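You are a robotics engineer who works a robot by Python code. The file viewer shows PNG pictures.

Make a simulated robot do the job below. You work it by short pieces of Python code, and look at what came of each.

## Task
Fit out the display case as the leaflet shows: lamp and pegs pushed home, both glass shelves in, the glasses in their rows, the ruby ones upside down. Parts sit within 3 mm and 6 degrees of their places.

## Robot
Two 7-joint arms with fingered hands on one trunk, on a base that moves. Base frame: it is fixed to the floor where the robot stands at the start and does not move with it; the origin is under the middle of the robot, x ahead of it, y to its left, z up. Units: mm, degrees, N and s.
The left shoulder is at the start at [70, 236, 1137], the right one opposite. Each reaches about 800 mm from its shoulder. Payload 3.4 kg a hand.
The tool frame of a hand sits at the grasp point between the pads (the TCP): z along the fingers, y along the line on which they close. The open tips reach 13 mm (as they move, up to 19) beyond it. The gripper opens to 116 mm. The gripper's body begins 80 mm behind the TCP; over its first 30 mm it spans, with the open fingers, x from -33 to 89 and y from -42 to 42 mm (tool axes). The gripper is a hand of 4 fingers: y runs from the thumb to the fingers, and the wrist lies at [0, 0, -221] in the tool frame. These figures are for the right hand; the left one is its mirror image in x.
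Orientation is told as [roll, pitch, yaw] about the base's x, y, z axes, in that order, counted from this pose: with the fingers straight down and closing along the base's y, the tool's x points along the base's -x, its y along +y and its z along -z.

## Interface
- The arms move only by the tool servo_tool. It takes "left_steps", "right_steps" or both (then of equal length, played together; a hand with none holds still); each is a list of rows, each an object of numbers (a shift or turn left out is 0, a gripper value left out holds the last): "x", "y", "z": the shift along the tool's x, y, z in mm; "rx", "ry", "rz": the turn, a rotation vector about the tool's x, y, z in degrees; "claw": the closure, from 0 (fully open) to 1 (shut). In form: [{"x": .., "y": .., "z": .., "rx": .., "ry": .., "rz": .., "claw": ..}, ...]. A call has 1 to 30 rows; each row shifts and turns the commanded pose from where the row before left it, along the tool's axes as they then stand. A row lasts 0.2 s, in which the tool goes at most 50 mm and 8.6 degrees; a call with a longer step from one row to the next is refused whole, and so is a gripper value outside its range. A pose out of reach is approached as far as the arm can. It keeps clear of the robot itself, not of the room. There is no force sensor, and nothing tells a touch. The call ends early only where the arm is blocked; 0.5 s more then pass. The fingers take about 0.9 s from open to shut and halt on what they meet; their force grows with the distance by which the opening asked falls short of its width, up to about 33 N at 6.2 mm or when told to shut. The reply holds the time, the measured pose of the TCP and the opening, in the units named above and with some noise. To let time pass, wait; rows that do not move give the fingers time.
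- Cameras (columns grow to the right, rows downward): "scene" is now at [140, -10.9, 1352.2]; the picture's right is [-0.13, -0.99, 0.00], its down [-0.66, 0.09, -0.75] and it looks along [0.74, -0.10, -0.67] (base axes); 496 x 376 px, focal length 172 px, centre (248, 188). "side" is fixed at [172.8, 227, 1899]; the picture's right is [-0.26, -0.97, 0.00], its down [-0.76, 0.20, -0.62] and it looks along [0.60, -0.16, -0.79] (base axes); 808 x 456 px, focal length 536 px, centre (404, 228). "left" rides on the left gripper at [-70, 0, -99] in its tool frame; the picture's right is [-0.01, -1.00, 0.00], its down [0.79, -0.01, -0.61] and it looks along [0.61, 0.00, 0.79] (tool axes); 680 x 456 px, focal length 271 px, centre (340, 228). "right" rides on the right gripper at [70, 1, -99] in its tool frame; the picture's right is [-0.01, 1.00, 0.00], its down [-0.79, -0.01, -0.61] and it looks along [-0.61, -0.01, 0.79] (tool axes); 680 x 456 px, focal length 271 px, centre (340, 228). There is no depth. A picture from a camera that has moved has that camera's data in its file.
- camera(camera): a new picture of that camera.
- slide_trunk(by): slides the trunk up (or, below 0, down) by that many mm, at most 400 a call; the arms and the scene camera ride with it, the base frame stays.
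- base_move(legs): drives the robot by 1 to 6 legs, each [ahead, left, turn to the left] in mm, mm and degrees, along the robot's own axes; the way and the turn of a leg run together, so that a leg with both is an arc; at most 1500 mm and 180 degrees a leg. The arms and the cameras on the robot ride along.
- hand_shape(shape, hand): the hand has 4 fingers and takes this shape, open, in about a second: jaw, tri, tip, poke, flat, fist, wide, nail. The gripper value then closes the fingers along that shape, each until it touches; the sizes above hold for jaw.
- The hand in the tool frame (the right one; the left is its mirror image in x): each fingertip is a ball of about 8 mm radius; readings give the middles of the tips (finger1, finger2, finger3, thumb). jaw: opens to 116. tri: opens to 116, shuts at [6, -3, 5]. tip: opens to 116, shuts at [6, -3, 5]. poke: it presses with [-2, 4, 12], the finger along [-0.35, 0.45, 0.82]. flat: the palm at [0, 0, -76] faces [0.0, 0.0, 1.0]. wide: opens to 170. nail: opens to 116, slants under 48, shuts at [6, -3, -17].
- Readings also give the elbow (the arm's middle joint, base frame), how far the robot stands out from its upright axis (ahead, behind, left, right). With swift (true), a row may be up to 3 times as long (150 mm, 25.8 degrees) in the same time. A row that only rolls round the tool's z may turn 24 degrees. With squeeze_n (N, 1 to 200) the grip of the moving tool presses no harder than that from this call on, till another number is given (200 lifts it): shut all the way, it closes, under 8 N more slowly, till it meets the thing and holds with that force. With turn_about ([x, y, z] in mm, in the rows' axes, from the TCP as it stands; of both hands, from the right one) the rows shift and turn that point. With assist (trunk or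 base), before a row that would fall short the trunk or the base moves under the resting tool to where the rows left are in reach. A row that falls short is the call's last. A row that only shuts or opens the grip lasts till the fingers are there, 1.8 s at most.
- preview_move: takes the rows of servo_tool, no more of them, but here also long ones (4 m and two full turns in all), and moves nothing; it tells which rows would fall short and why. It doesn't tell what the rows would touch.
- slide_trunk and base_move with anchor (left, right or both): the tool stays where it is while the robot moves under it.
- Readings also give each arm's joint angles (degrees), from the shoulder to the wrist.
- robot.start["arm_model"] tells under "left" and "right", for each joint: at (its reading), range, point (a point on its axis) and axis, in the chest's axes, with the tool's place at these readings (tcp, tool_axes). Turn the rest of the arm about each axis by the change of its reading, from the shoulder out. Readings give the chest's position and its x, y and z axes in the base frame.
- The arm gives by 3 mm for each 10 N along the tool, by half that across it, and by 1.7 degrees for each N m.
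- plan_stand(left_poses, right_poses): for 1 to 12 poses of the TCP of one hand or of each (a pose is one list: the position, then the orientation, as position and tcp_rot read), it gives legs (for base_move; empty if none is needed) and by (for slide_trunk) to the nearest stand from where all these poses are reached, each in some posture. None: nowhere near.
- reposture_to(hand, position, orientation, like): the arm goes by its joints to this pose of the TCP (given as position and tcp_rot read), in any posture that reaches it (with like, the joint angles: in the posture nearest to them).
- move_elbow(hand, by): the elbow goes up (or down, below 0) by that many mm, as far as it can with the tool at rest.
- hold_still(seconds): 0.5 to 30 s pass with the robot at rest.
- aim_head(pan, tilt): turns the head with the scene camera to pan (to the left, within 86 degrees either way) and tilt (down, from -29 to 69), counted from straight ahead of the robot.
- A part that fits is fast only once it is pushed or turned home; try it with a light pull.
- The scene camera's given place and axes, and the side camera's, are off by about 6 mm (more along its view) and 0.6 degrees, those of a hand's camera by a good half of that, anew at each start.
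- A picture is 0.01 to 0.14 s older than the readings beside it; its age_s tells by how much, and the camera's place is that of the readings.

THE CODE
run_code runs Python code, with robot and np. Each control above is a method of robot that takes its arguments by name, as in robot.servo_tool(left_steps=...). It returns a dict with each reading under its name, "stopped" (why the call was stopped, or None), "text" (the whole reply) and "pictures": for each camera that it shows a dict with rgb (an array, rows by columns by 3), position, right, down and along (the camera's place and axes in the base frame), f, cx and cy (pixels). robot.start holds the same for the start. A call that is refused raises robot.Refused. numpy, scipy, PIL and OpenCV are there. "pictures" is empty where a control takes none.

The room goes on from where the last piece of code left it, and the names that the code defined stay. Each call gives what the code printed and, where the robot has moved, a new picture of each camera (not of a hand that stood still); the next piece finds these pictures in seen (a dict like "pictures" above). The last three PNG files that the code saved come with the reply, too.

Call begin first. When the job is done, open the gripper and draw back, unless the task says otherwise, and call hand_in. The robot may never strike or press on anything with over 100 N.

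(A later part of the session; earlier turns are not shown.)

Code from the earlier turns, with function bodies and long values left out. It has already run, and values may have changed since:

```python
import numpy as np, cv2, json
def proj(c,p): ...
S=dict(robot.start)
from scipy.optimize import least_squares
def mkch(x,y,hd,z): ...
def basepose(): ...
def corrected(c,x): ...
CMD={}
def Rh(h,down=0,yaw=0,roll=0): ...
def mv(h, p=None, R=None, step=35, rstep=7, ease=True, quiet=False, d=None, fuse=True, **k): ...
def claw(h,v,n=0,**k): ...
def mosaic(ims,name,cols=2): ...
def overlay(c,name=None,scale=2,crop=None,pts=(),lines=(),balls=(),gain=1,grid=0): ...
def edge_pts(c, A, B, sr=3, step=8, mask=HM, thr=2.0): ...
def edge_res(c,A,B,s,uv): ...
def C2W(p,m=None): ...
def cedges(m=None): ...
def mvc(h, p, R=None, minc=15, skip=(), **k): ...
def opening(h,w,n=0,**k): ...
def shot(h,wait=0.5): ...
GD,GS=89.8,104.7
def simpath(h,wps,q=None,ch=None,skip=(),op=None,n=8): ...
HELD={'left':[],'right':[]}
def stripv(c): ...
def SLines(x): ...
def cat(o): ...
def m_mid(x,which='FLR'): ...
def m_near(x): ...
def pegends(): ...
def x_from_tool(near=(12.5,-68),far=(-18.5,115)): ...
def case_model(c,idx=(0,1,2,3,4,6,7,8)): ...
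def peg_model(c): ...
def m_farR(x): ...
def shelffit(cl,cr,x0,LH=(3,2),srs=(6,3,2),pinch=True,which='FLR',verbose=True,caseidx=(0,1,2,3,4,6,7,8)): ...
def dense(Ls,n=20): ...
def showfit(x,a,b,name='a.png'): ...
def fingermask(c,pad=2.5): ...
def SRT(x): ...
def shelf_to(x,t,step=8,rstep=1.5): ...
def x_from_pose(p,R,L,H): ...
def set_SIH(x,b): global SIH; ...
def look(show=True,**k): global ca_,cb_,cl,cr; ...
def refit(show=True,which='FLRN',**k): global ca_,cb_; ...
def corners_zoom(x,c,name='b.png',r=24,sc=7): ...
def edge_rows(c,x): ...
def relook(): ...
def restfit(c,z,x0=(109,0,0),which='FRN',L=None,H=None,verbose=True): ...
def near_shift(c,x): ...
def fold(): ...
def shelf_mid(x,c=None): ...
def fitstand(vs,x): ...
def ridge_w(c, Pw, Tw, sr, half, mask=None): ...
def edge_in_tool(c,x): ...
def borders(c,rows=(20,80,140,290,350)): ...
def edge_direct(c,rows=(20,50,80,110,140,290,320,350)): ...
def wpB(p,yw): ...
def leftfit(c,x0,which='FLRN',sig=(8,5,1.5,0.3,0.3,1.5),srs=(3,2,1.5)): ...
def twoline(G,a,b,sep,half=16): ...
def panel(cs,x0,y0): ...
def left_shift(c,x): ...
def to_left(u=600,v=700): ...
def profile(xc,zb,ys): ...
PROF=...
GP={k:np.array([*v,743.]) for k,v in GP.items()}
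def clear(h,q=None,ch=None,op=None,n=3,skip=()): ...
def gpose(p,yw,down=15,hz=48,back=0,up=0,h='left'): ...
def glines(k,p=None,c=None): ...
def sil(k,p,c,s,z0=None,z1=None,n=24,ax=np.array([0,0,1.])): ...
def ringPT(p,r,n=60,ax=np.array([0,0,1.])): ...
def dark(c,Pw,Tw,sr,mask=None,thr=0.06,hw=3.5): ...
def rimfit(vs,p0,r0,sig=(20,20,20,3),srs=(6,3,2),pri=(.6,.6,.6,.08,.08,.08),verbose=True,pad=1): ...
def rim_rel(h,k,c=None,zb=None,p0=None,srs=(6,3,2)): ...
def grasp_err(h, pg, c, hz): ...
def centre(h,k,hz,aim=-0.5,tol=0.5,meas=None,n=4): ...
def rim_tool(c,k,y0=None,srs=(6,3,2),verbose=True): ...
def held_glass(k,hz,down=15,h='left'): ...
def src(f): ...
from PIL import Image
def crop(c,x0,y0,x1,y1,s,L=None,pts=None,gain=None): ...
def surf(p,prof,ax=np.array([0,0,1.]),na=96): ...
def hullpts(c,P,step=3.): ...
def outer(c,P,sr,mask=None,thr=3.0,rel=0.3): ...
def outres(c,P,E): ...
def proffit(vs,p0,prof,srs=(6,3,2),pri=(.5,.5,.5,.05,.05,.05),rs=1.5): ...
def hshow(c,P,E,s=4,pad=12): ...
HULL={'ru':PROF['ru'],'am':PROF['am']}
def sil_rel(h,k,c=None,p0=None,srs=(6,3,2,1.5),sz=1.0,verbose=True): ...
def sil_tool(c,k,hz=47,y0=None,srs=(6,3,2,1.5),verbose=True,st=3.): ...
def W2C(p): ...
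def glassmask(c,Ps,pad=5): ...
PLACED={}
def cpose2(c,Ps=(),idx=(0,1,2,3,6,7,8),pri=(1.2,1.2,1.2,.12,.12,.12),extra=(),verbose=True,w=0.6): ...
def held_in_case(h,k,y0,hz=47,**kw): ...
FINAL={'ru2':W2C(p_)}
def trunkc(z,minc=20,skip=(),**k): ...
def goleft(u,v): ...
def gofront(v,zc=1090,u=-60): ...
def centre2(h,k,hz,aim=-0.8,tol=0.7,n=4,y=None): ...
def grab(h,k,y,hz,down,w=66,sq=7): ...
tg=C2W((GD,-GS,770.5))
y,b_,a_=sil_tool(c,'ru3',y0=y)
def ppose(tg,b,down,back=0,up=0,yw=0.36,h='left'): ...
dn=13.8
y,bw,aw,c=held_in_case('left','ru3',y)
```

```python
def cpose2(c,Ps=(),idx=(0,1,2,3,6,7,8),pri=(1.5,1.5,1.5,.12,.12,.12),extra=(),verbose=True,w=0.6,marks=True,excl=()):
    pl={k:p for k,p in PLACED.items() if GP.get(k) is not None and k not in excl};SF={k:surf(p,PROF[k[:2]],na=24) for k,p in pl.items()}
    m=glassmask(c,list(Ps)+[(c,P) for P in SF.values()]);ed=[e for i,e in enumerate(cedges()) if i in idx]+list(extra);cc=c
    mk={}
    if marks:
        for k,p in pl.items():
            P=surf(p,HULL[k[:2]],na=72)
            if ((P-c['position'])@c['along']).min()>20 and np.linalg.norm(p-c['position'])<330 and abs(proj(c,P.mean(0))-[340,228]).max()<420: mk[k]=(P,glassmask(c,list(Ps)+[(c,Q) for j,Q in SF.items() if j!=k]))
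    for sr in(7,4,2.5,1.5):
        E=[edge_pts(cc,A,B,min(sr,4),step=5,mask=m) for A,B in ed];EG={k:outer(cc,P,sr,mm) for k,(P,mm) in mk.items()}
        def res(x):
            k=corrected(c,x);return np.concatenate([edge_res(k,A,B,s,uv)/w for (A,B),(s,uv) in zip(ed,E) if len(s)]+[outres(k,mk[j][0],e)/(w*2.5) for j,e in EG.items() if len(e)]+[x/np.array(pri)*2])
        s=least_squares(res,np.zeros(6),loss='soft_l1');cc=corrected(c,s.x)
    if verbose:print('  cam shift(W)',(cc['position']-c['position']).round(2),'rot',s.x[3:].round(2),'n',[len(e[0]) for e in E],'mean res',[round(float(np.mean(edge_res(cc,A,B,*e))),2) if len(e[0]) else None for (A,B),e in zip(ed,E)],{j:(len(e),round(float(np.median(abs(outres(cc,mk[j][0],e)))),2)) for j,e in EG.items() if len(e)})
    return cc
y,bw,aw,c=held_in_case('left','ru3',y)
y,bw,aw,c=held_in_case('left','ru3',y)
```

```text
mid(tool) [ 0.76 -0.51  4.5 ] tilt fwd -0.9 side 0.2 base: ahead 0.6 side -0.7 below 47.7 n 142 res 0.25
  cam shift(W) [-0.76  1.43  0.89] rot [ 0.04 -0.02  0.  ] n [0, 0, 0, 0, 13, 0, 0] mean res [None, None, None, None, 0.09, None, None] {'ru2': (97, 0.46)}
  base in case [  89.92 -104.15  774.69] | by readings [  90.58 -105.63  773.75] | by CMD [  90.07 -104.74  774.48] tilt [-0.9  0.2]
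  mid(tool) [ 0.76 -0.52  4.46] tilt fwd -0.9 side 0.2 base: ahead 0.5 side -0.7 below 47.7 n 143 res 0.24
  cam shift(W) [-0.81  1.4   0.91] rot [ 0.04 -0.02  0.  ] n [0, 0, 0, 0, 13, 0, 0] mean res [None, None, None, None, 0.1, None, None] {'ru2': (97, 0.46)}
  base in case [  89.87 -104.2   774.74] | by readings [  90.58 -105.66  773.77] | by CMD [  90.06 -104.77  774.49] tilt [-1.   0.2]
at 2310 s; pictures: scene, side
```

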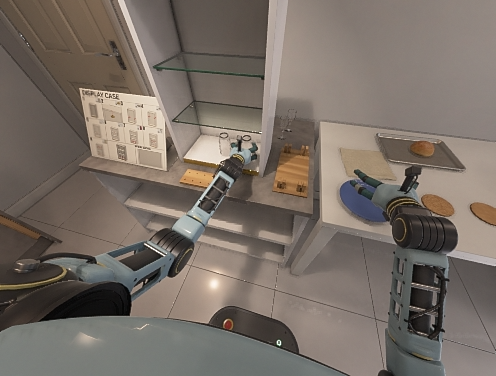

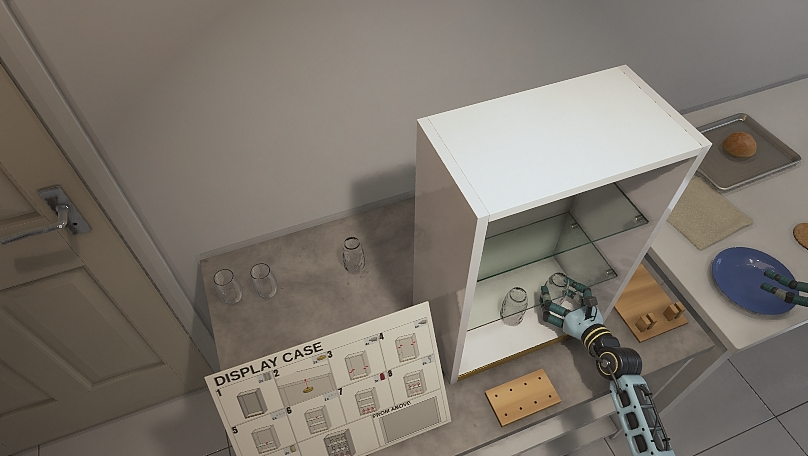

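```python
mv('left',d=[0,-1.2,-4.8],step=2);y,bw,aw,c=held_in_case('left','ru3',y)
opening('left',57);opening('left',68);HELD['left']=[];GP['ru3']=tg.copy()
V3=[shot('left')]
mv('left',d=[-50,0,4],step=12,quiet=True);V3.append(shot('left'))
mv('left',d=[-50,0,10],step=15,quiet=True);V3.append(shot('left'))
def measure(k,views,p0,srs=(6,3,2,1.5),show='a.png',**kw):
    big=[(z*1.03,r+3) for z,r in PROF[k[:2]]];VC=[cpose2(c,[(c,surf(p0,big))],excl=(k,),**kw) for c in views];y=np.array(p0[:2]);pr=HULL[k[:2]];out=[]
    ms=[glassmask(c,[(c,surf(p,PROF[j[:2]],na=24)) for j,p in PLACED.items() if j!=k and GP.get(j) is not None],pad=3) for c in VC]
    def fit(idx):
        y=np.array(p0[:2])
        for sr in srs:
            E=[outer(VC[i],surf(np.r_[y,p0[2]],pr),sr,ms[i]) for i in idx];s=least_squares(lambda y:np.concatenate([outres(VC[i],surf(np.r_[y,p0[2]],pr),e)/0.4 for i,e in zip(idx,E)]),y,loss='soft_l1');y=s.x
        return np.r_[y,p0[2]],E,np.median(abs(s.fun))*0.4
    for i in range(len(VC)):
        p,E,r=fit([i]);print('   view',i,W2C(p).round(2),len(E[0]),'res %.2f'%r);out.append(p)
    p,E,r=fit(range(len(VC)));print(k,'ALL',W2C(p).round(2),'res %.2f'%r,'mean of views',W2C(np.mean(out,0)).round(2))
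    if show:mosaic([hshow(c,surf(p,PROF[k[:2]]),e,s=3,pad=10) for c,e in zip(VC,E)],show,cols=len(VC) if len(VC)<5 else 3)
    return p
p_=measure('ru3',V3,tg)
```

```text
left -> [ 683.78 -364.84  818.48] err [-0.6 -0.6  2.8] [-0.    0.1  -0.16] q [ 29   3 -13  69 -21 -23 120] open 46.1
  mid(tool) [ 0.53 -0.37  4.43] tilt fwd -1.0 side -0.0 base: ahead 0.6 side -0.3 below 47.5 n 142 res 0.27
  cam shift(W) [0.32 1.43 0.5 ] rot [-0.   -0.01  0.  ] n [0, 0, 0, 0, 15, 0, 0] mean res [None, None, None, None, -0.03, None, None] {'ru2': (97, 0.46)}
  base in case [  90.12 -105.36  771.04] | by readings [  89.79 -106.81  770.55] | by CMD [  90.05 -105.64  769.92] tilt [-1. -0.]
left opening 56.3 [[-20.0, 36.4, 4.6], [18.7, 35.8, 4.6], [18.7, -37.0, 5.3], [-18.4, -35.8, 4.3]]
left opening 67.6 [[-18.3, 40.9, 5.4], [19.0, 41.6, 5.7], [18.8, -40.9, 5.3], [-18.1, -42.1, 4.6]]
  cam shift(W) [0.2  2.08 1.4 ] rot [-0.   -0.01  0.  ] n [0, 0, 0, 0, 14, 0, 0] mean res [None, None, None, None, -0.04, None, None] {'ru2': (96, 0.49)}
  cam shift(W) [-0.14  0.73  1.01] rot [ 0.1  -0.03 -0.02] n [0, 0, 0, 1, 19, 8, 10] mean res [None, None, None, 0.06, -0.01, 0.18, -0.12] {'ru2': (135, 0.29)}
  cam shift(W) [-0.22  0.81  1.43] rot [-0.03 -0.1  -0.03] n [0, 3, 0, 13, 26, 21, 22] mean res [None, 0.53, None, 0.12, -0.2, 0.2, -0.36] {'ru2': (111, 0.26)}
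   view 0 [  90.2  -105.25  770.5 ] 202 res 0.27
   view 1 [  89.78 -106.11  770.5 ] 171 res 0.24
   view 2 [  90.96 -105.67  770.5 ] 141 res 0.28
ru3 ALL [  90.25 -105.51  770.5 ] res 0.52 mean of views [  90.31 -105.67  770.5 ]
at 2318 s; pictures: scene, left, side, a.png
```

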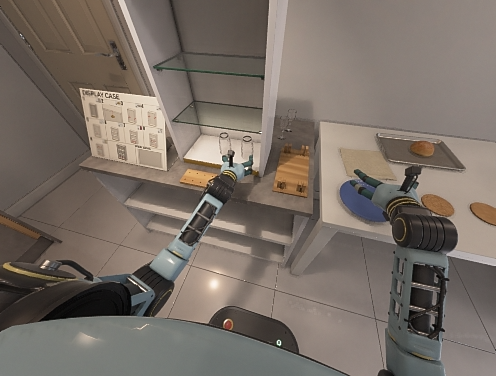

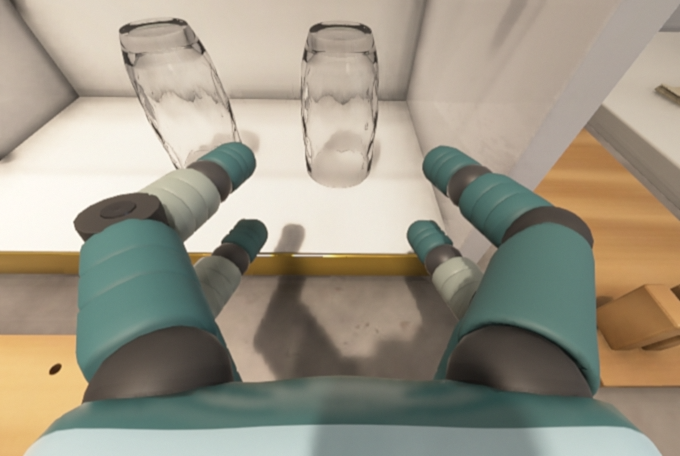

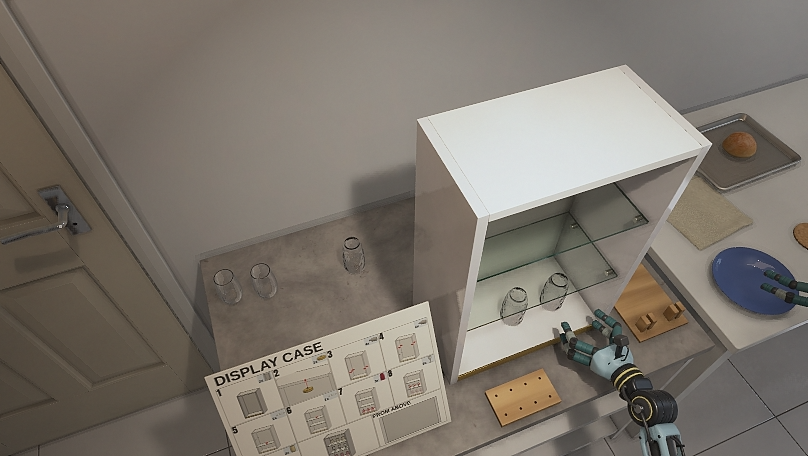

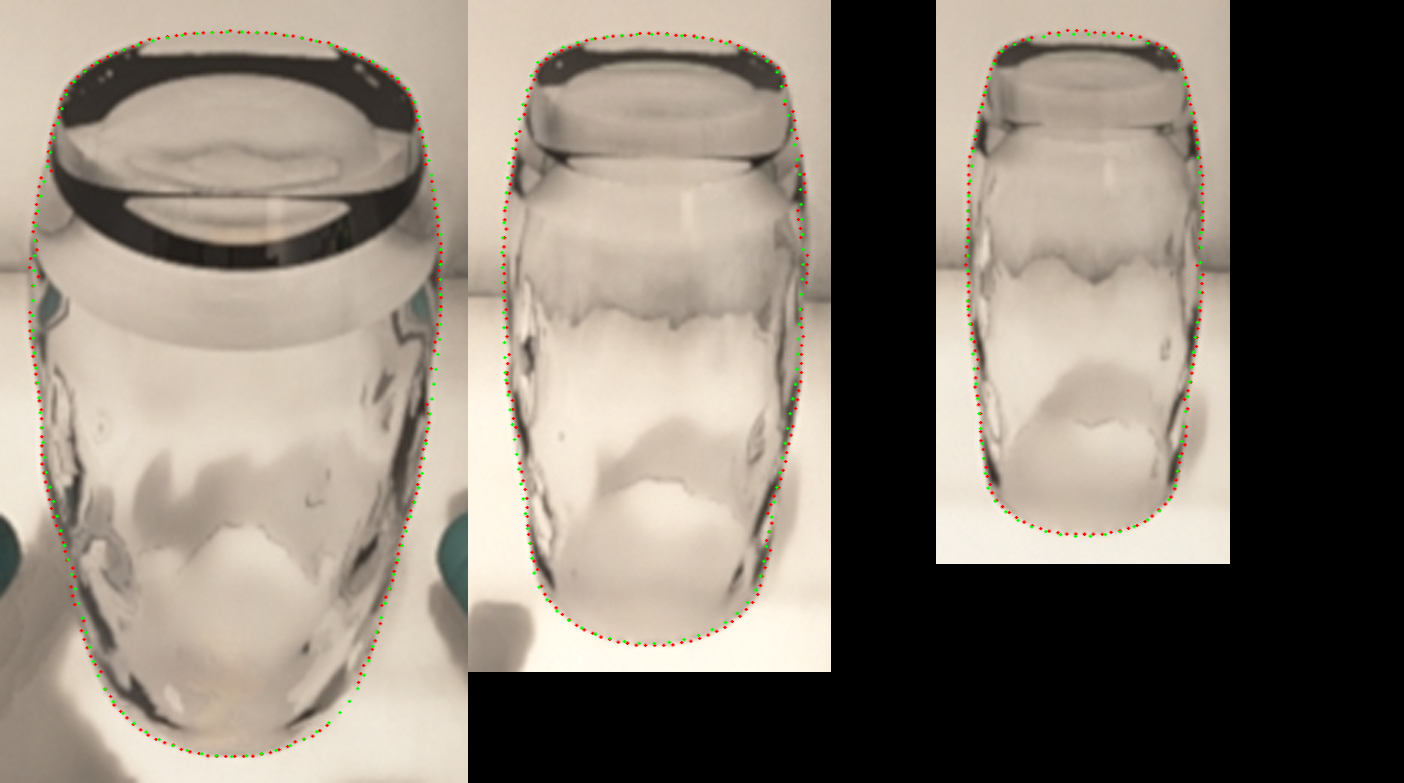

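```python
PLACED['ru3']=p_.copy();GP['ru3']=p_.copy();FINAL['ru3']=W2C(p_)
mvc('left',C2W((-60,-GS,860)),Rh('left',12,0),step=20);V3.append(shot('left'))
measure('ru3',V3[1:],p_,marks=False,show=None);measure('ru2',V3[1:],PLACED['ru2'],marks=False,show=None)
mvc('left',[515,-362,910],Rh('left',12,0),step=25)
g=GP['ru1'];q0=np.array(S['left_joint angles'],float)
for bu,bv,yw in[(600,740,-60),(620,740,-65),(640,740,-70),(640,760,-65)]:
    ch=mkch(bu,bv,-90,1080);print('--',bu,bv,yw)
    simpath('left',[gpose(g,yw,12,47,110,90),gpose(g,yw,12,47,70,0),gpose(g,yw,12,47,0,0)],q=q0,ch=ch,skip=('ru1','table'),op=80)
```

```text
left -> [ 538.73 -365.19  860.  ] err [-0.1 -0.  -0.5] [ 0.08  0.2  -0.01] q [  1  10 -15 114 -20 -39 120] open 67.9
   clear [(54, 'tip', 'caseR'), (65, 'finger', 'rack'), (84, 'box', 'table')] elbow [  42. -275.  822.]
  cam shift(W) [0.9  0.58 1.34] rot [-0.02 -0.07 -0.03] n [0, 1, 0, 0, 19, 8, 9] mean res [None, 0.75, None, None, -0.2, 0.25, -0.26] {}
  cam shift(W) [-0.12  0.88  1.74] rot [-0.08 -0.08 -0.02] n [0, 4, 0, 13, 26, 21, 22] mean res [None, 0.53, None, 0.06, -0.26, 0.15, -0.23] {}
  cam shift(W) [0.38 0.59 1.07] rot [-0.    0.02 -0.05] n [0, 9, 0, 15, 29, 37, 31] mean res [None, 0.78, None, -0.03, -0.21, 0.08, -0.25] {}
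   view 0 [  90.6  -106.16  770.5 ] 169 res 0.24
   view 1 [  91.17 -105.7   770.5 ] 141 res 0.37
   view 2 [  91.23 -106.1   770.5 ] 102 res 0.23
ru3 ALL [  90.82 -106.04  770.5 ] res 0.36 mean of views [  91.   -105.99  770.5 ]
  cam shift(W) [0.01 0.7  1.41] rot [ 0.03 -0.03 -0.  ] n [0, 0, 0, 0, 18, 8, 10] mean res [None, None, None, None, 0.01, 0.05, 0.01] {}
  cam shift(W) [-0.07  0.83  1.71] rot [-0.08 -0.08 -0.01] n [0, 4, 0, 13, 25, 21, 22] mean res [None, 0.54, None, 0.05, -0.27, 0.15, -0.23] {}
  cam shift(W) [0.39 0.58 1.05] rot [ 0.    0.02 -0.04] n [0, 9, 0, 16, 29, 37, 31] mean res [None, 0.8, None, -0.02, -0.2, 0.08, -0.24] {}
   view 0 [ 91.     0.86 770.5 ] 135 res 0.42
   view 1 [ 91.71   1.01 770.5 ] 113 res 0.26
   view 2 [ 90.47  -0.29 770.5 ] 80 res 0.25
ru2 ALL [ 90.69   0.42 770.5 ] res 0.46 mean of views [ 91.06   0.53 770.5 ]
left -> [ 515. -362.  910.] err [-0.   1.1  2. ] [0.11 0.2  0.19] q [  1  13 -15 125 -16 -49 116] open 67.9
   clear [(77, 'tip', 'caseR'), (84, 'tip', 'shelf1'), (100, 'tip', 'pegRF1')] elbow [  43. -264.  822.]
-- 600 740 -60
[925. 137. 881.] e 0.0 q [  8.   1.  -4. 110. -43. -52. 130.] elbow [839. 607. 813.] (33, 'wrist', 'leaf7')
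[945. 102. 791.] e 0.0 q [ 10.   1.  -1.  89. -55. -37. 147.] elbow [841. 594. 817.] (36, 'hand', 'am1')
[980.  42. 791.] e 0.0 q [ 24.   4.   1.  70. -56. -32. 151.] elbow [857. 534. 844.] (27, 'wrist', 'am1')
-- 620 740 -65
[934. 142. 881.] e 0.0 q [  5.   4.  -5. 113. -37. -50. 127.] elbow [872. 618. 811.] (43, 'finger', 'am1')
[951. 105. 791.] e 0.0 q [  8.   2.  -1.  92. -49. -34. 141.] elbow [865. 606. 814.] (20, 'hand', 'am1')
[980.  42. 791.] e 0.0 q [ 22.   4.   1.  73. -49. -29. 145.] elbow [876. 543. 838.] (9, 'wrist', 'am1')
-- 640 740 -70
[943. 146. 881.] e 0.0 q [  3.   7.  -5. 115. -30. -48. 124.] elbow [907. 628. 811.] (36, 'finger', 'am1')
[957. 108. 791.] e 0.0 q [  6.   4.  -2.  94. -42. -31. 136.] elbow [892. 615. 812.] (6, 'hand', 'am1')
[980.  42. 791.] e 0.0 q [ 20.   5.  -0.  75. -42. -26. 138.] elbow [899. 550. 835.] (-11, 'wrist', 'am1')
-- 640 760 -65
[934. 142. 881.] e 0.0 q [  9.   1.  -7. 108. -41. -50. 129.] elbow [878. 619. 815.] (43, 'finger', 'am1')
[951. 105. 791.] e 0.0 q [ 12.   0.  -3.  86. -53. -35. 145.] elbow [876. 606. 819.] (20, 'hand', 'am1')
[980.  42. 791.] e 0.0 q [ 27.   3.  -1.  66. -56. -29. 150.] elbow [887. 543. 850.] (9, 'wrist', 'am1')
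at 2322 s; pictures: scene, left, side
```

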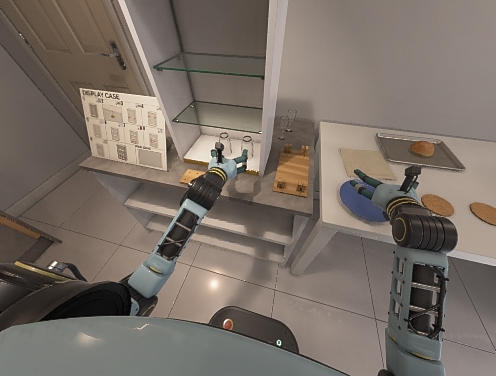

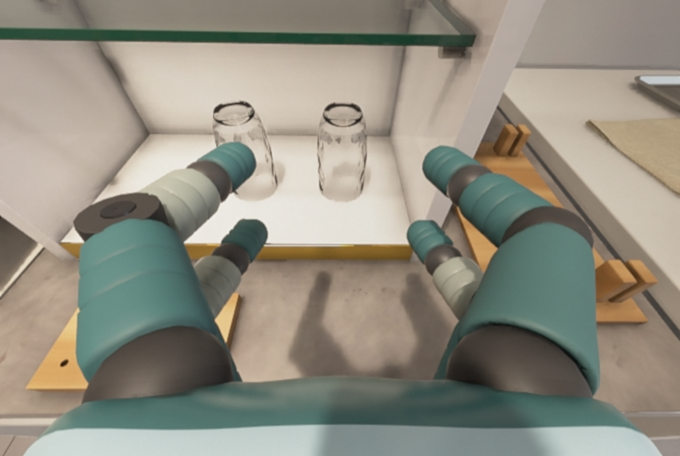

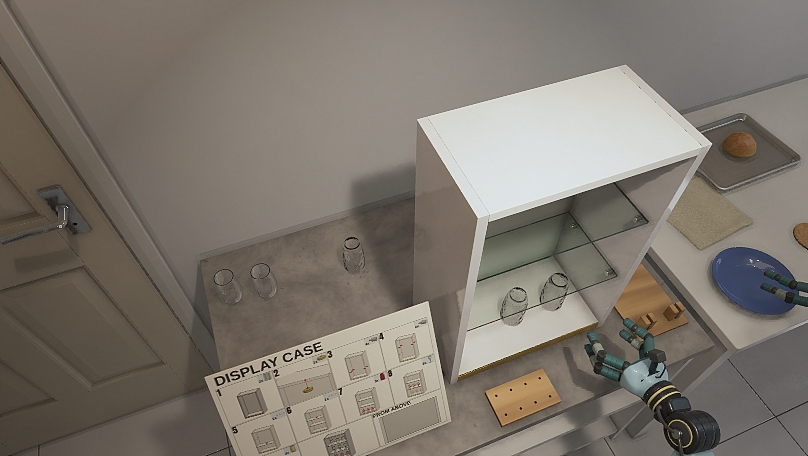

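```python
goleft(610,740);p,R=CMD['left'];print(p)
mvc('left',[900,165,p[2]],Rh('left',12,-70),step=25);trunkc(1080);opening('left',82)
yw=-60;simpath('left',[gpose(g,yw,12,47,110,90),gpose(g,yw,12,47,70,0),gpose(g,yw,12,47,0,0)],skip=('ru1','table'),op=80)
```

```text
base [-124.7 -550.8   -0.4] legs 1 t 2323.4 clear (84, 'tip', 'caseR', 'left')
chest [-121.47 -552.9  1430.1 ]
base [-131.9 -111.5  -44.5] legs 1 t 2331.7 clear (100, 'tip', 'caseT', 'left')
base [-117.4  239.1  -90. ] legs 1 t 2334.6 clear (158, 'tip', 'caseT', 'left')
base [103.5 671.6 -90.3] legs 1 t 2338.0 clear (280, 'elbow', 'leaf8', 'left')
base [398.5 702.6 -89.9] legs 1 t 2341.0 clear (168, 'tip', 'caseL', 'left')
base [602.9 708.7 -90.2] legs 1 t 2343.6 clear (99, 'elbow', 'handle', 'left')
base [611.4 741.1 -89.8] legs 1 t 2345.3 clear (99, 'elbow', 'handle', 'left')
[ 805.03  160.4  1247.6 ]
left -> [ 900.   165.  1247.6] err [-2.1  2.1  1. ] [-0.09 -0.05 -0.1 ] q [  0   6  -7 123 -32 -53 123] open 67.6
   clear [(126, 'elbow', 'handle'), (174, 'elbow', 'frame'), (195, 'tip', 'wall')] elbow [ 872.  638. 1157.]
chest [ 611.42  736.62 1083.4 ]
left opening 82.0 [[-18.7, 49.2, 5.2], [19.0, 47.2, 5.3], [19.4, -47.9, 4.9], [-18.0, -48.9, 5.0]]
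[925. 137. 881.] e 0.0 q [  7.   0.  -6. 110. -46. -52. 132.] elbow [845. 607. 816.] (48, 'finger', 'am1')
[945. 102. 791.] e 0.0 q [ 10.   1.  -3.  89. -57. -38. 149.] elbow [849. 594. 819.] (36, 'hand', 'am1')
[980.  42. 791.] e 0.0 q [ 23.   4.  -0.  71. -57. -33. 153.] elbow [865. 534. 845.] (27, 'wrist', 'am1')
at 2353 s; pictures: scene, right, left, side
```

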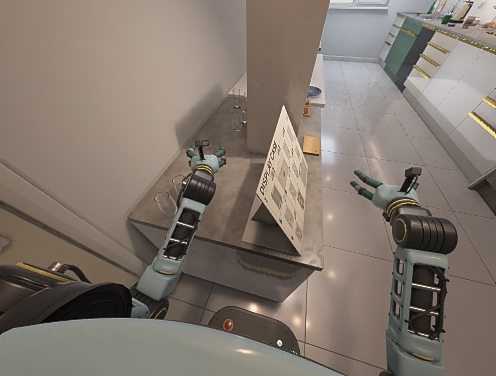

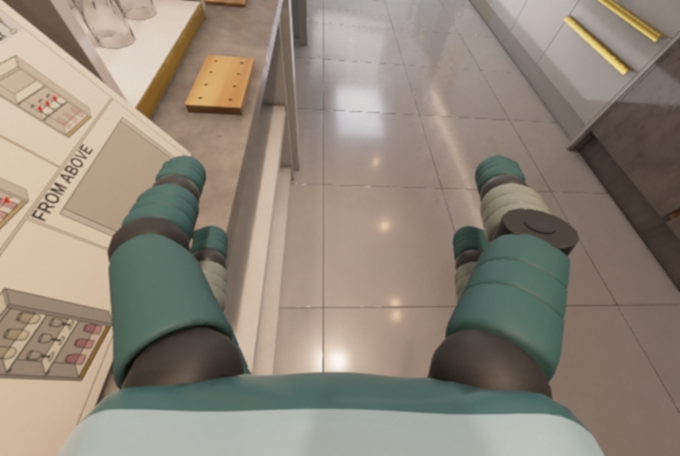

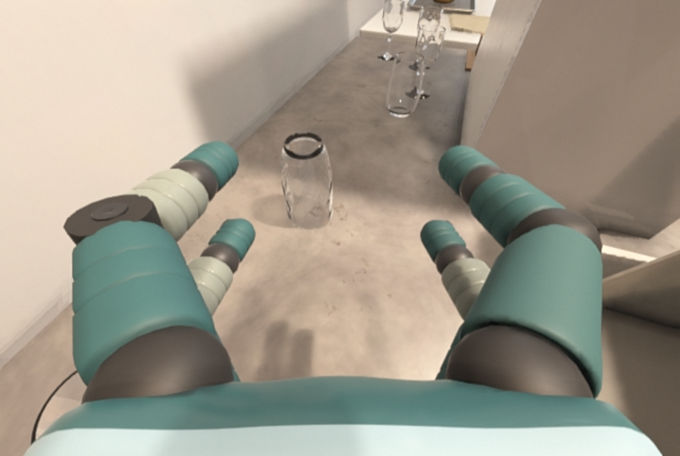

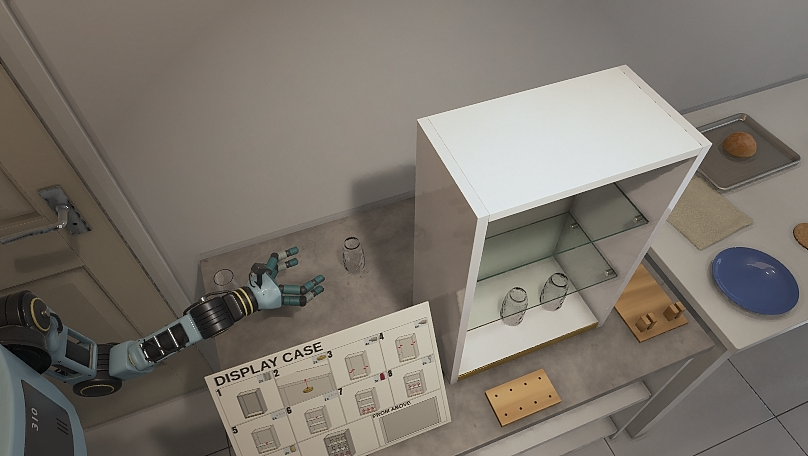

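```python
yw=-57
mvc('left',*gpose(g,yw,12,47,100,80),step=20,skip=('ru1',));mvc('left',*gpose(g,yw,12,47,70,0),step=15,minc=6,skip=('ru1',))
pg,c=sil_rel('left','ru1',p0=g-[0,0,2],srs=(10,6,3,2,1.5));Image.fromarray(hshow(c,c['P'],c['E'],pad=25)).save('a.png')
```

```text
left -> [925.14 125.56 870.94] err [-1.1 -1.2  0.9] [ 0.07 -0.1   0.09] q [ 10  -2  -6 105 -51 -53 135] open 81.9
   clear [(46, 'wrist', 'leaf7'), (53, 'finger', 'am1'), (61, 'wrist', 'leaf6')] elbow [836. 592. 818.]
left -> [941.48 100.4  790.94] err [ 0.1 -0.4  0.5] [ 0.03 -0.05 -0.11] q [ 11   0  -4  88 -60 -42 152] open 81.9
   clear [(12, 'box', 'table'), (45, 'hand', 'am1'), (68, 'wrist', 'leafbase')] elbow [846. 588. 820.]
  sil [980.96  37.83 739.72] n 140 res 0.50
at 2357 s; pictures: scene, left, side, a.png
```

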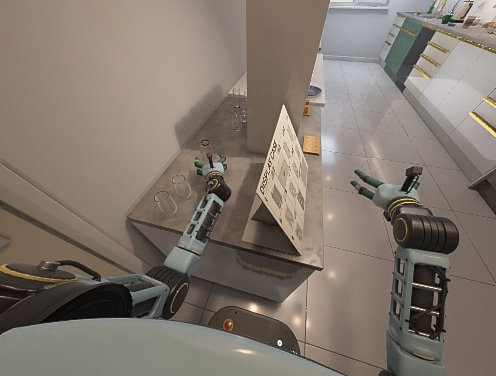

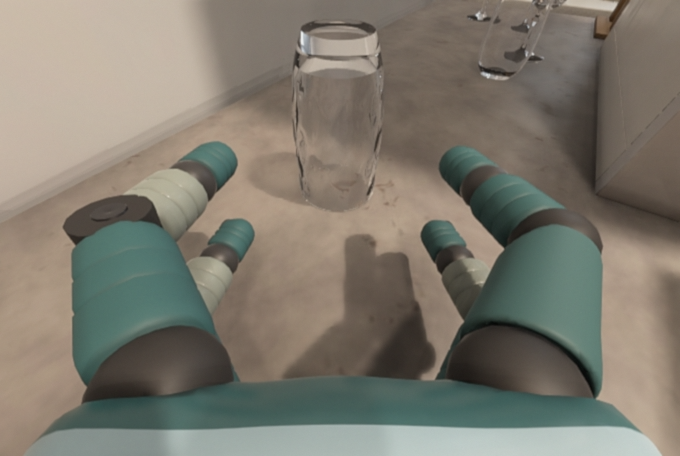

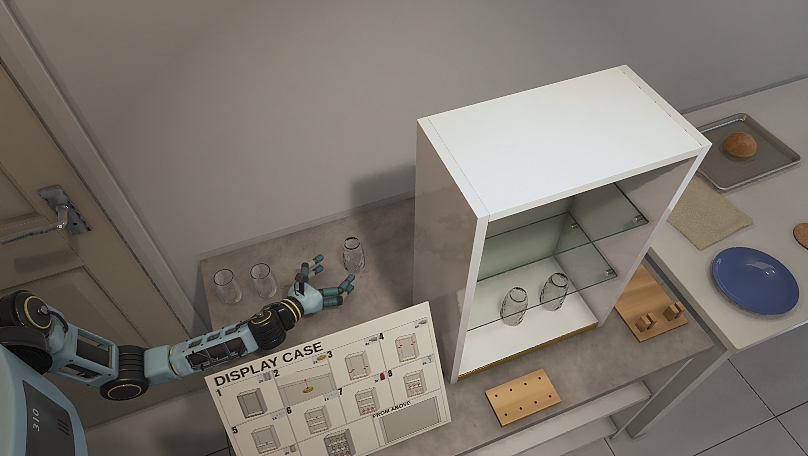

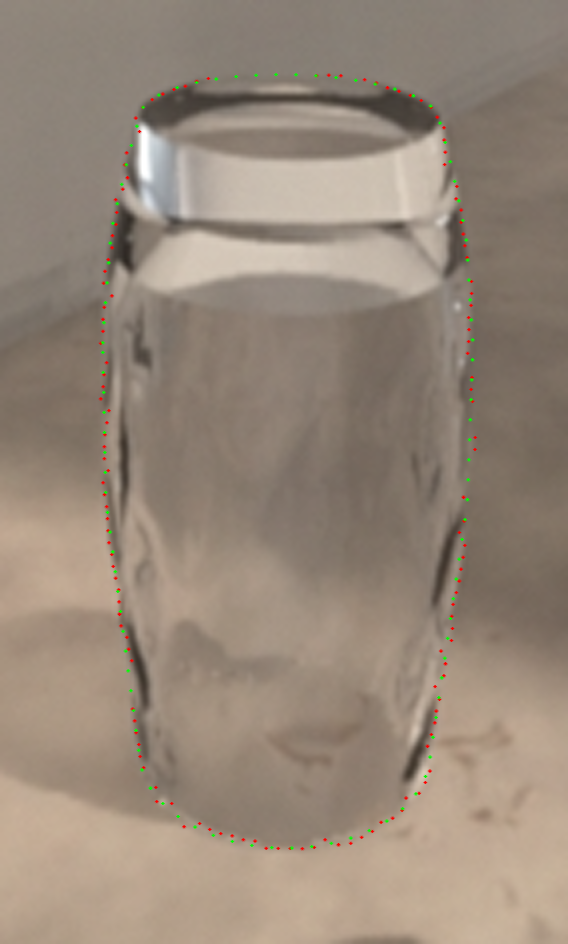

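```python
GP['ru1'][:2]=pg[:2];g=GP['ru1']
mvc('left',*gpose(g,yw,12,45,0,0),step=12,minc=6,skip=('ru1',))
y,c=centre2('left','ru1',47,y=np.array([0.5,0,4.,0,0]),aim=-1.0);Image.fromarray(hshow(*c['tshow'],s=3,pad=30)).save('a.png')
y=grab('left','ru1',y,47,12)
mvc('left',[960,70,900],step=20);c=shot('left');y,b_,a_=sil_tool(c,'ru1',y0=y)
```

```text
left -> [978.56  41.52 788.94] err [-0.7 -1.5  1.1] [-0.02 -0.16 -0.11] q [ 25   2  -1  69 -61 -36 156] open 81.9
   clear [(11, 'box', 'table'), (40, 'wrist', 'am1'), (63, 'fore', 'am2')] elbow [858. 530. 846.]
  mid(tool) [1.95 1.62 3.35] tilt fwd -0.1 side 0.1 base: ahead -1.5 side 1.5 below 48.7 n 182 res 0.41
  mid(tool) [0.93 0.38 4.33] tilt fwd -0.1 side 0.5 base: ahead -0.2 side -0.0 below 47.9 n 186 res 0.37
  mid(tool) [1.24 0.04 3.09] tilt fwd -0.2 side 0.3 base: ahead -1.5 side -0.2 below 47.9 n 185 res 0.48
left opening 66.2 [[-18.5, 41.4, 4.6], [19.5, 41.0, 5.3], [18.9, -41.1, 5.0], [-18.7, -40.1, 4.9]]
left opening 46.5 [[-18.9, 31.2, 4.5], [18.8, 33.2, 4.2], [19.4, -32.2, 5.0], [-17.9, -30.3, 4.1]]
  mid(tool) [1.31 0.26 2.17] tilt fwd -0.3 side -0.1 base: ahead -2.3 side 0.4 below 47.8 n 136 res 0.36
  mid(tool) [1.44 0.1  2.74] tilt fwd 0.1 side 0.1 base: ahead -2.1 side -0.0 below 48.0 n 140 res 0.27
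46.4
left -> [960.  70. 900.] err [ 1.4 -1.8  0.7] [ 0.15 -0.05 -0.21] q [ 23   1  -2  94 -44 -51 131] open 46.4
   clear [(82, 'wrist', 'leaf7'), (83, 'elbow', 'table'), (94, 'hand', 'am1')] elbow [851. 536. 837.]
  mid(tool) [1.36 0.05 2.36] tilt fwd -1.1 side 0.4 base: ahead -1.5 side -0.3 below 47.9 n 134 res 0.29
at 2369 s; pictures: scene, left, side, a.png
```

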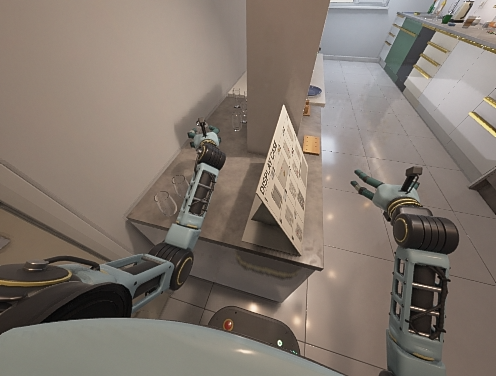

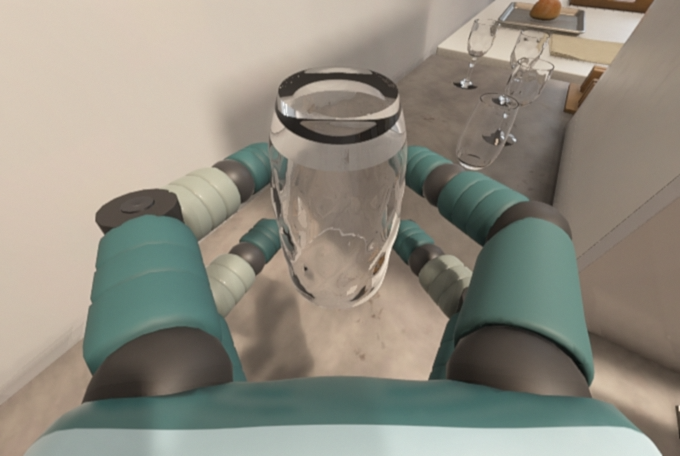

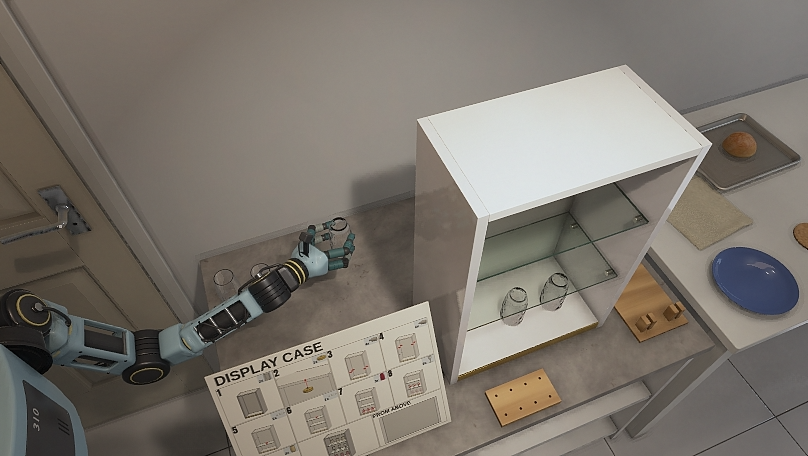

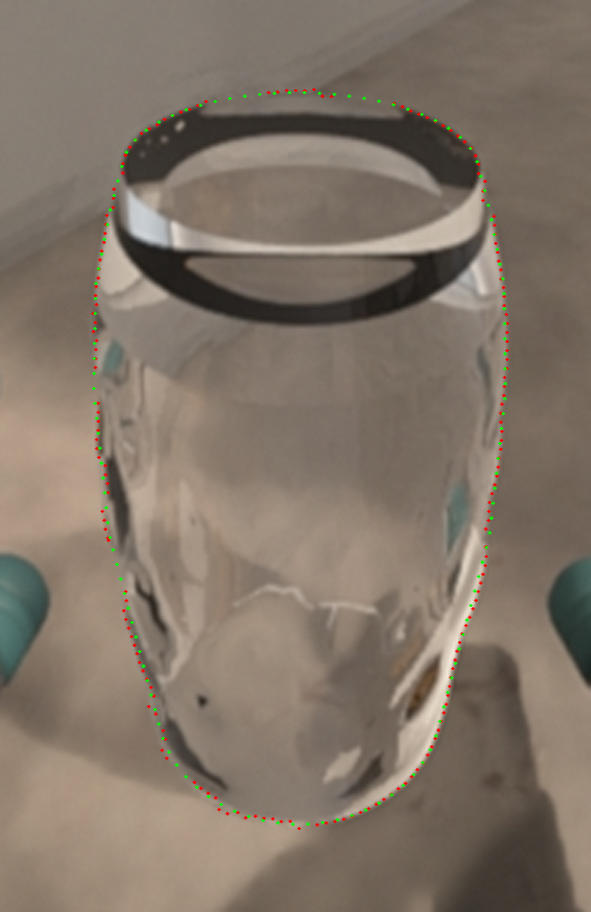

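```python
mvc('left',[905,150,905],Rh('left',12,-70),step=25);trunkc(1430);b=basepose()
mvc('left',[b[0]+190,b[1]-578,CMD['left'][0][2]],Rh('left',12,-90),step=25)
tg=C2W((GD,GS,770.5));gofront(tg[1]-190)
c=shot('left');y,b_,a_=sil_tool(c,'ru1',y0=y);print(CMD['left'][0],clear('left'),clear('right'))
```

```text
left -> [905. 150. 905.] err [-1.4 -2.3  0.9] [ 0.11 -0.01  0.1 ] q [  4   6  -6 120 -30 -53 121] open 46.4
   clear [(70, 'wrist', 'leaf7'), (71, 'finger', 'am1'), (87, 'wrist', 'leaf6')] elbow [875. 620. 813.]
chest [ 611.75  735.98 1428.8 ]
left -> [ 801.4  163.1 1253.6] err [0.9 0.2 0.1] [-0.    0.08 -0.09] q [  1  12 -14 125 -15 -49 115] open 46.4
   clear [(102, 'elbow', 'handle'), (149, 'elbow', 'frame'), (179, 'elbow', 'wall')] elbow [ 897.  638. 1162.]
base [609.5 708.3 -90.1] legs 1 t 2379.3 clear (102, 'elbow', 'handle', 'left')
base [404.3 701.3 -89.8] legs 1 t 2381.8 clear (114, 'elbow', 'handle', 'left')
base [101.5 677.2 -90. ] legs 1 t 2384.2 clear (159, 'held', 'caseL', 'left')
base [-128.3  250.5  -90.4] legs 1 t 2388.0 clear (282, 'elbow', 'leaf8', 'left')
base [-126.1  -91.3  -44.2] legs 1 t 2391.3 clear (157, 'tip', 'caseT', 'left')
base [-121.6 -342.9    0.1] legs 1 t 2393.9 clear (89, 'held', 'caseT', 'left')
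chest [-120.08 -340.19 1092.  ]
base [ -59.8 -341.4    0. ] legs 1 t 2400.3 clear (71, 'held', 'shelf1', 'left')
  mid(tool) [1.5  0.36 3.09] tilt fwd -0.4 side 0.1 base: ahead -1.4 side 0.3 below 48.2 n 158 res 0.27
[ 514.95 -149.86  915.2 ] [(69, 'held', 'shelf1'), (78, 'tip', 'caseL'), (98, 'held', 'pegLF1')] [(86, 'tip', 'rack'), (111, 'tip', 'caseR'), (136, 'tip', 'shelf1')]
at 2401 s; pictures: scene, right, left, side
```

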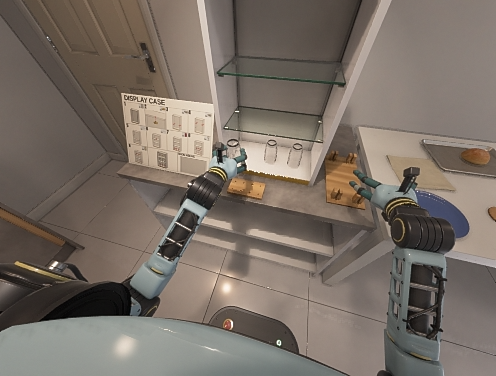

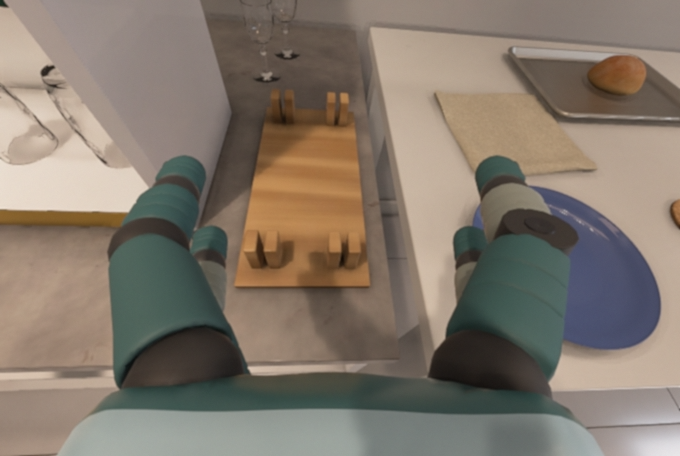

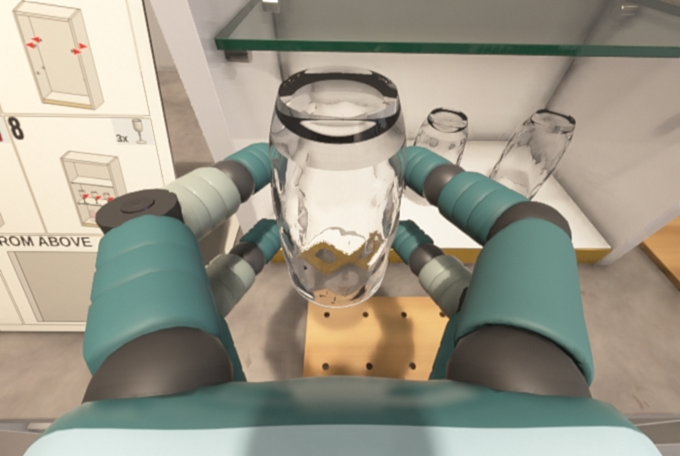

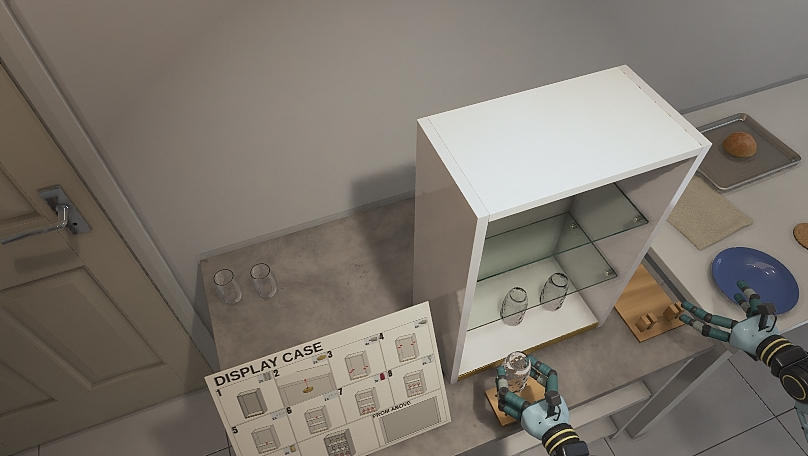

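```python
dn=12.3
mvc('left',*ppose(tg,b_,dn,140,9),step=15,skip=('block',));y,bw,aw,c=held_in_case('left','ru1',y)
mvc('left',*ppose(tg,b_,dn,60,6),step=15,skip=('block','caseB'),minc=8);y,bw,aw,c=held_in_case('left','ru1',y)
mvc('left',*ppose(tg,b_,dn,0,4),step=10,skip=('block','caseB'),minc=4);y,bw,aw,c=held_in_case('left','ru1',y)
overlay(c,'a.png',2,lines=dense([list(e) for e in cedges()]))
```

```text
left -> [ 544.36 -156.1   828.63] err [-0.  -0.1  0.4] [-0.06 -0.5   0.05] q [  0   6 -14 108 -24 -32 120] open 46.3
   clear [(27, 'held', 'caseB'), (40, 'held', 'table'), (59, 'tip', 'caseL')] elbow [ 38. -78. 819.]
  mid(tool) [1.56 0.43 2.36] tilt fwd 1.9 side 0.0 base: ahead -4.0 side 0.4 below 48.1 n 135 res 0.50
  cam shift(W) [ 0.02  0.25 -0.03] rot [-0.03 -0.05 -0.03] n [11, 0, 14, 0, 15, 13, 14] mean res [-0.39, None, 0.17, None, -0.08, 0.17, -0.08] {'ru2': (108, 0.28)}
  base in case [-53.51 103.62 779.76] | by readings [-53.46 103.24 779.83] | by CMD [-53.   104.8  779.63] tilt [ 2.  -0.1]
left -> [ 624.35 -155.6   825.63] err [ 0.2 -0.3 -0.7] [-0.04 -0.4   0.04] q [ 16   4 -13  88 -23 -28 120] open 46.3
   clear [(24, 'finger', 'caseL'), (35, 'held', 'table'), (56, 'tip', 'ru2')] elbow [110. -93. 835.]
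  mid(tool) [1.54 0.29 3.33] tilt fwd -0.2 side 0.2 base: ahead -1.3 side 0.1 below 48.3 n 146 res 0.32
  cam shift(W) [-0.03 -0.1   0.67] rot [ 0.13 -0.15  0.02] n [6, 0, 7, 0, 16, 0, 1] mean res [-0.32, None, 0.24, None, 0.12, None, -0.28] {'ru2': (122, 0.33), 'ru3': (85, 0.55)}
  base in case [ 29.64 103.74 776.  ] | by readings [ 29.38 103.42 775.14] | by CMD [ 29.76 104.52 776.42] tilt [-0.2  0.2]
left -> [ 684.35 -155.22  823.63] err [ 1.   0.1 -1.4] [-0.04 -0.3   0.34] q [ 28   1 -11  68 -24 -21 120] open 46.3
   clear [(9, 'cam', 'shelf1'), (22, 'finger', 'caseL'), (31, 'finger', 'ru2')] elbow [ 164. -106.  865.]
  mid(tool) [1.53 0.21 3.23] tilt fwd -0.5 side 0.3 base: ahead -1.1 side -0.0 below 48.2 n 147 res 0.25
  cam shift(W) [-0.57  0.4   0.42] rot [-0.01 -0.    0.01] n [0, 0, 0, 0, 11, 0, 0] mean res [None, None, None, None, -0.03, None, None] {'ru2': (82, 0.35)}
  base in case [ 90.65 103.84 773.22] | by readings [ 91.24 103.43 772.82] | by CMD [ 89.93 104.33 774.45] tilt [-0.5  0.4]
at 2409 s; pictures: scene, left, side, a.png
```

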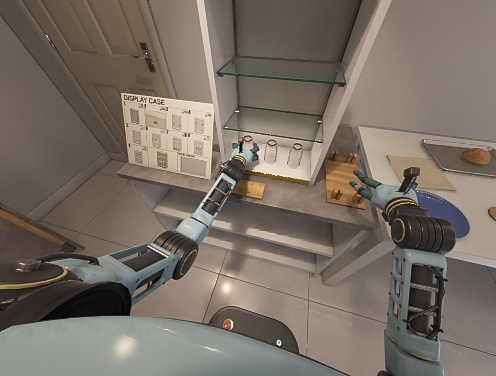

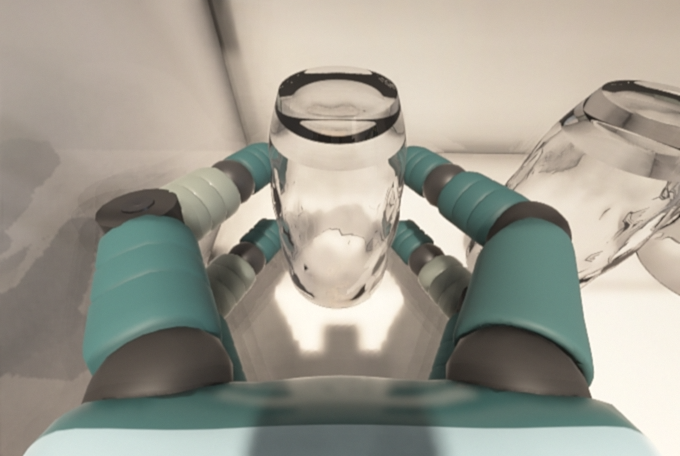

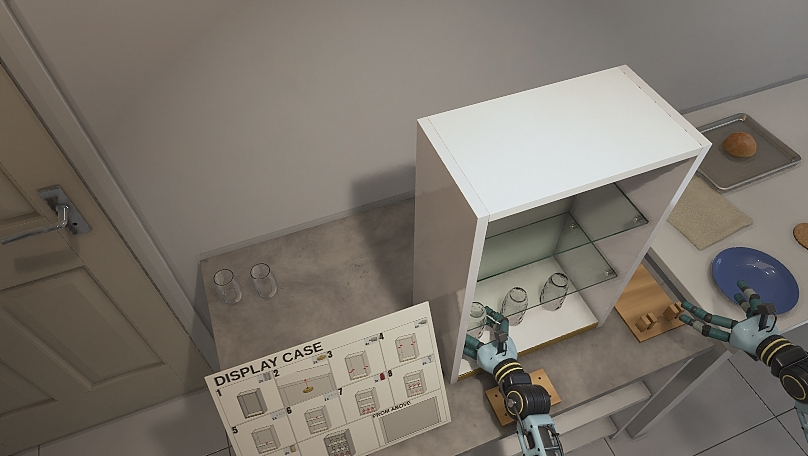

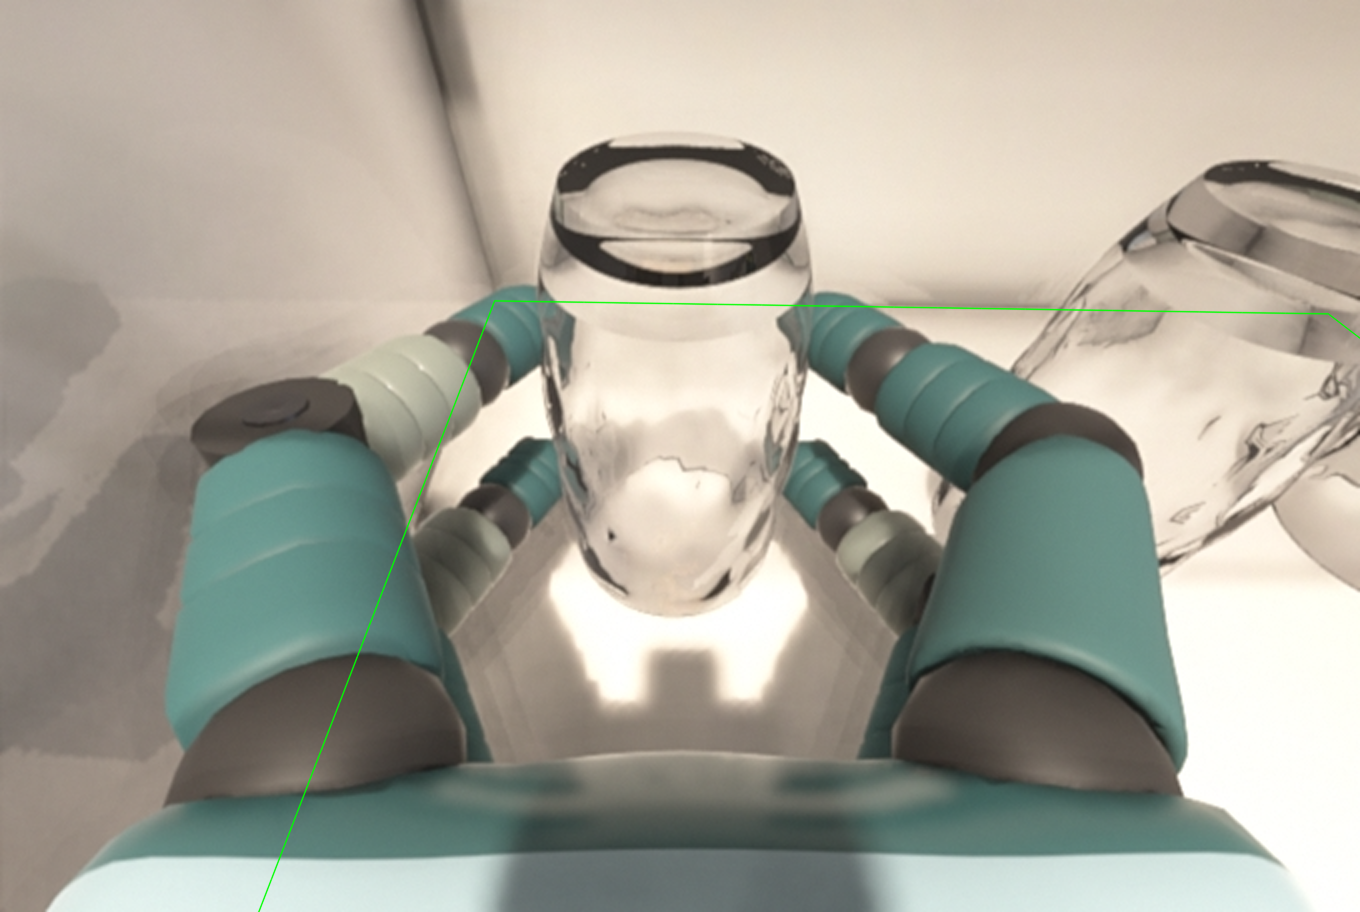

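```python
mv('left',d=[-0.8,0.8,-3.8],step=2);y,bw,aw,c=held_in_case('left','ru1',y)
opening('left',57);opening('left',68);HELD['left']=[];GP['ru1']=tg.copy()
V1=[shot('left')]
mv('left',d=[-50,0,4],step=12,quiet=True);V1.append(shot('left'))
mv('left',d=[-50,0,10],step=15,quiet=True);V1.append(shot('left'))
p_=measure('ru1',V1,tg);PLACED['ru1']=p_.copy();GP['ru1']=p_.copy();FINAL['ru1']=W2C(p_)
```

```text
left -> [ 683.55 -154.42  819.83] err [-0.2 -0.8  0.2] [-0.02 -0.3   0.34] q [ 28   1 -11  68 -24 -20 120] open 46.3
  mid(tool) [1.38 0.23 3.29] tilt fwd -0.4 side 0.3 base: ahead -1.1 side 0.0 below 48.1 n 151 res 0.25
  cam shift(W) [0.42 0.74 0.18] rot [-0.01 -0.01  0.  ] n [0, 0, 0, 0, 13, 0, 0] mean res [None, None, None, None, -0.04, None, None] {'ru2': (85, 0.4)}
  base in case [ 89.45 104.62 770.42] | by readings [ 89.05 103.85 770.25] | by CMD [ 89.16 105.19 770.78] tilt [-0.5  0.3]
left opening 56.1 [[-18.1, 36.0, 5.3], [19.0, 37.2, 5.3], [18.6, -35.7, 5.0], [-18.1, -36.3, 4.0]]
left opening 67.0 [[-19.5, 41.5, 4.7], [19.4, 41.1, 5.3], [18.2, -42.3, 5.4], [-18.4, -42.1, 3.1]]
  cam shift(W) [0.1  0.9  0.27] rot [ 0.01 -0.03  0.01] n [0, 0, 0, 0, 8, 1, 0] mean res [None, None, None, None, 0.0, 0.56, None] {'ru2': (81, 0.3)}
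  cam shift(W) [-0.85  0.82  0.6 ] rot [ 0.04 -0.12  0.06] n [4, 0, 5, 0, 18, 9, 2] mean res [-0.21, None, 0.07, None, 0.02, 0.35, -0.4] {'ru2': (124, 0.31), 'ru3': (68, 0.48)}
  cam shift(W) [ 0.06 -0.2   0.83] rot [ 0.07 -0.15  0.01] n [10, 0, 12, 0, 24, 22, 5] mean res [-0.6, None, 0.25, None, 0.03, 0.17, -0.25] {'ru2': (103, 0.3), 'ru3': (112, 0.38)}
   view 0 [ 88.92 105.25 770.5 ] 198 res 0.32
   view 1 [ 89.3  105.41 770.5 ] 170 res 0.25
   view 2 [ 89.17 105.36 770.5 ] 136 res 0.25
ru1 ALL [ 89.02 105.32 770.5 ] res 0.29 mean of views [ 89.13 105.34 770.5 ]
at 2417 s; pictures: scene, left, side, a.png
```

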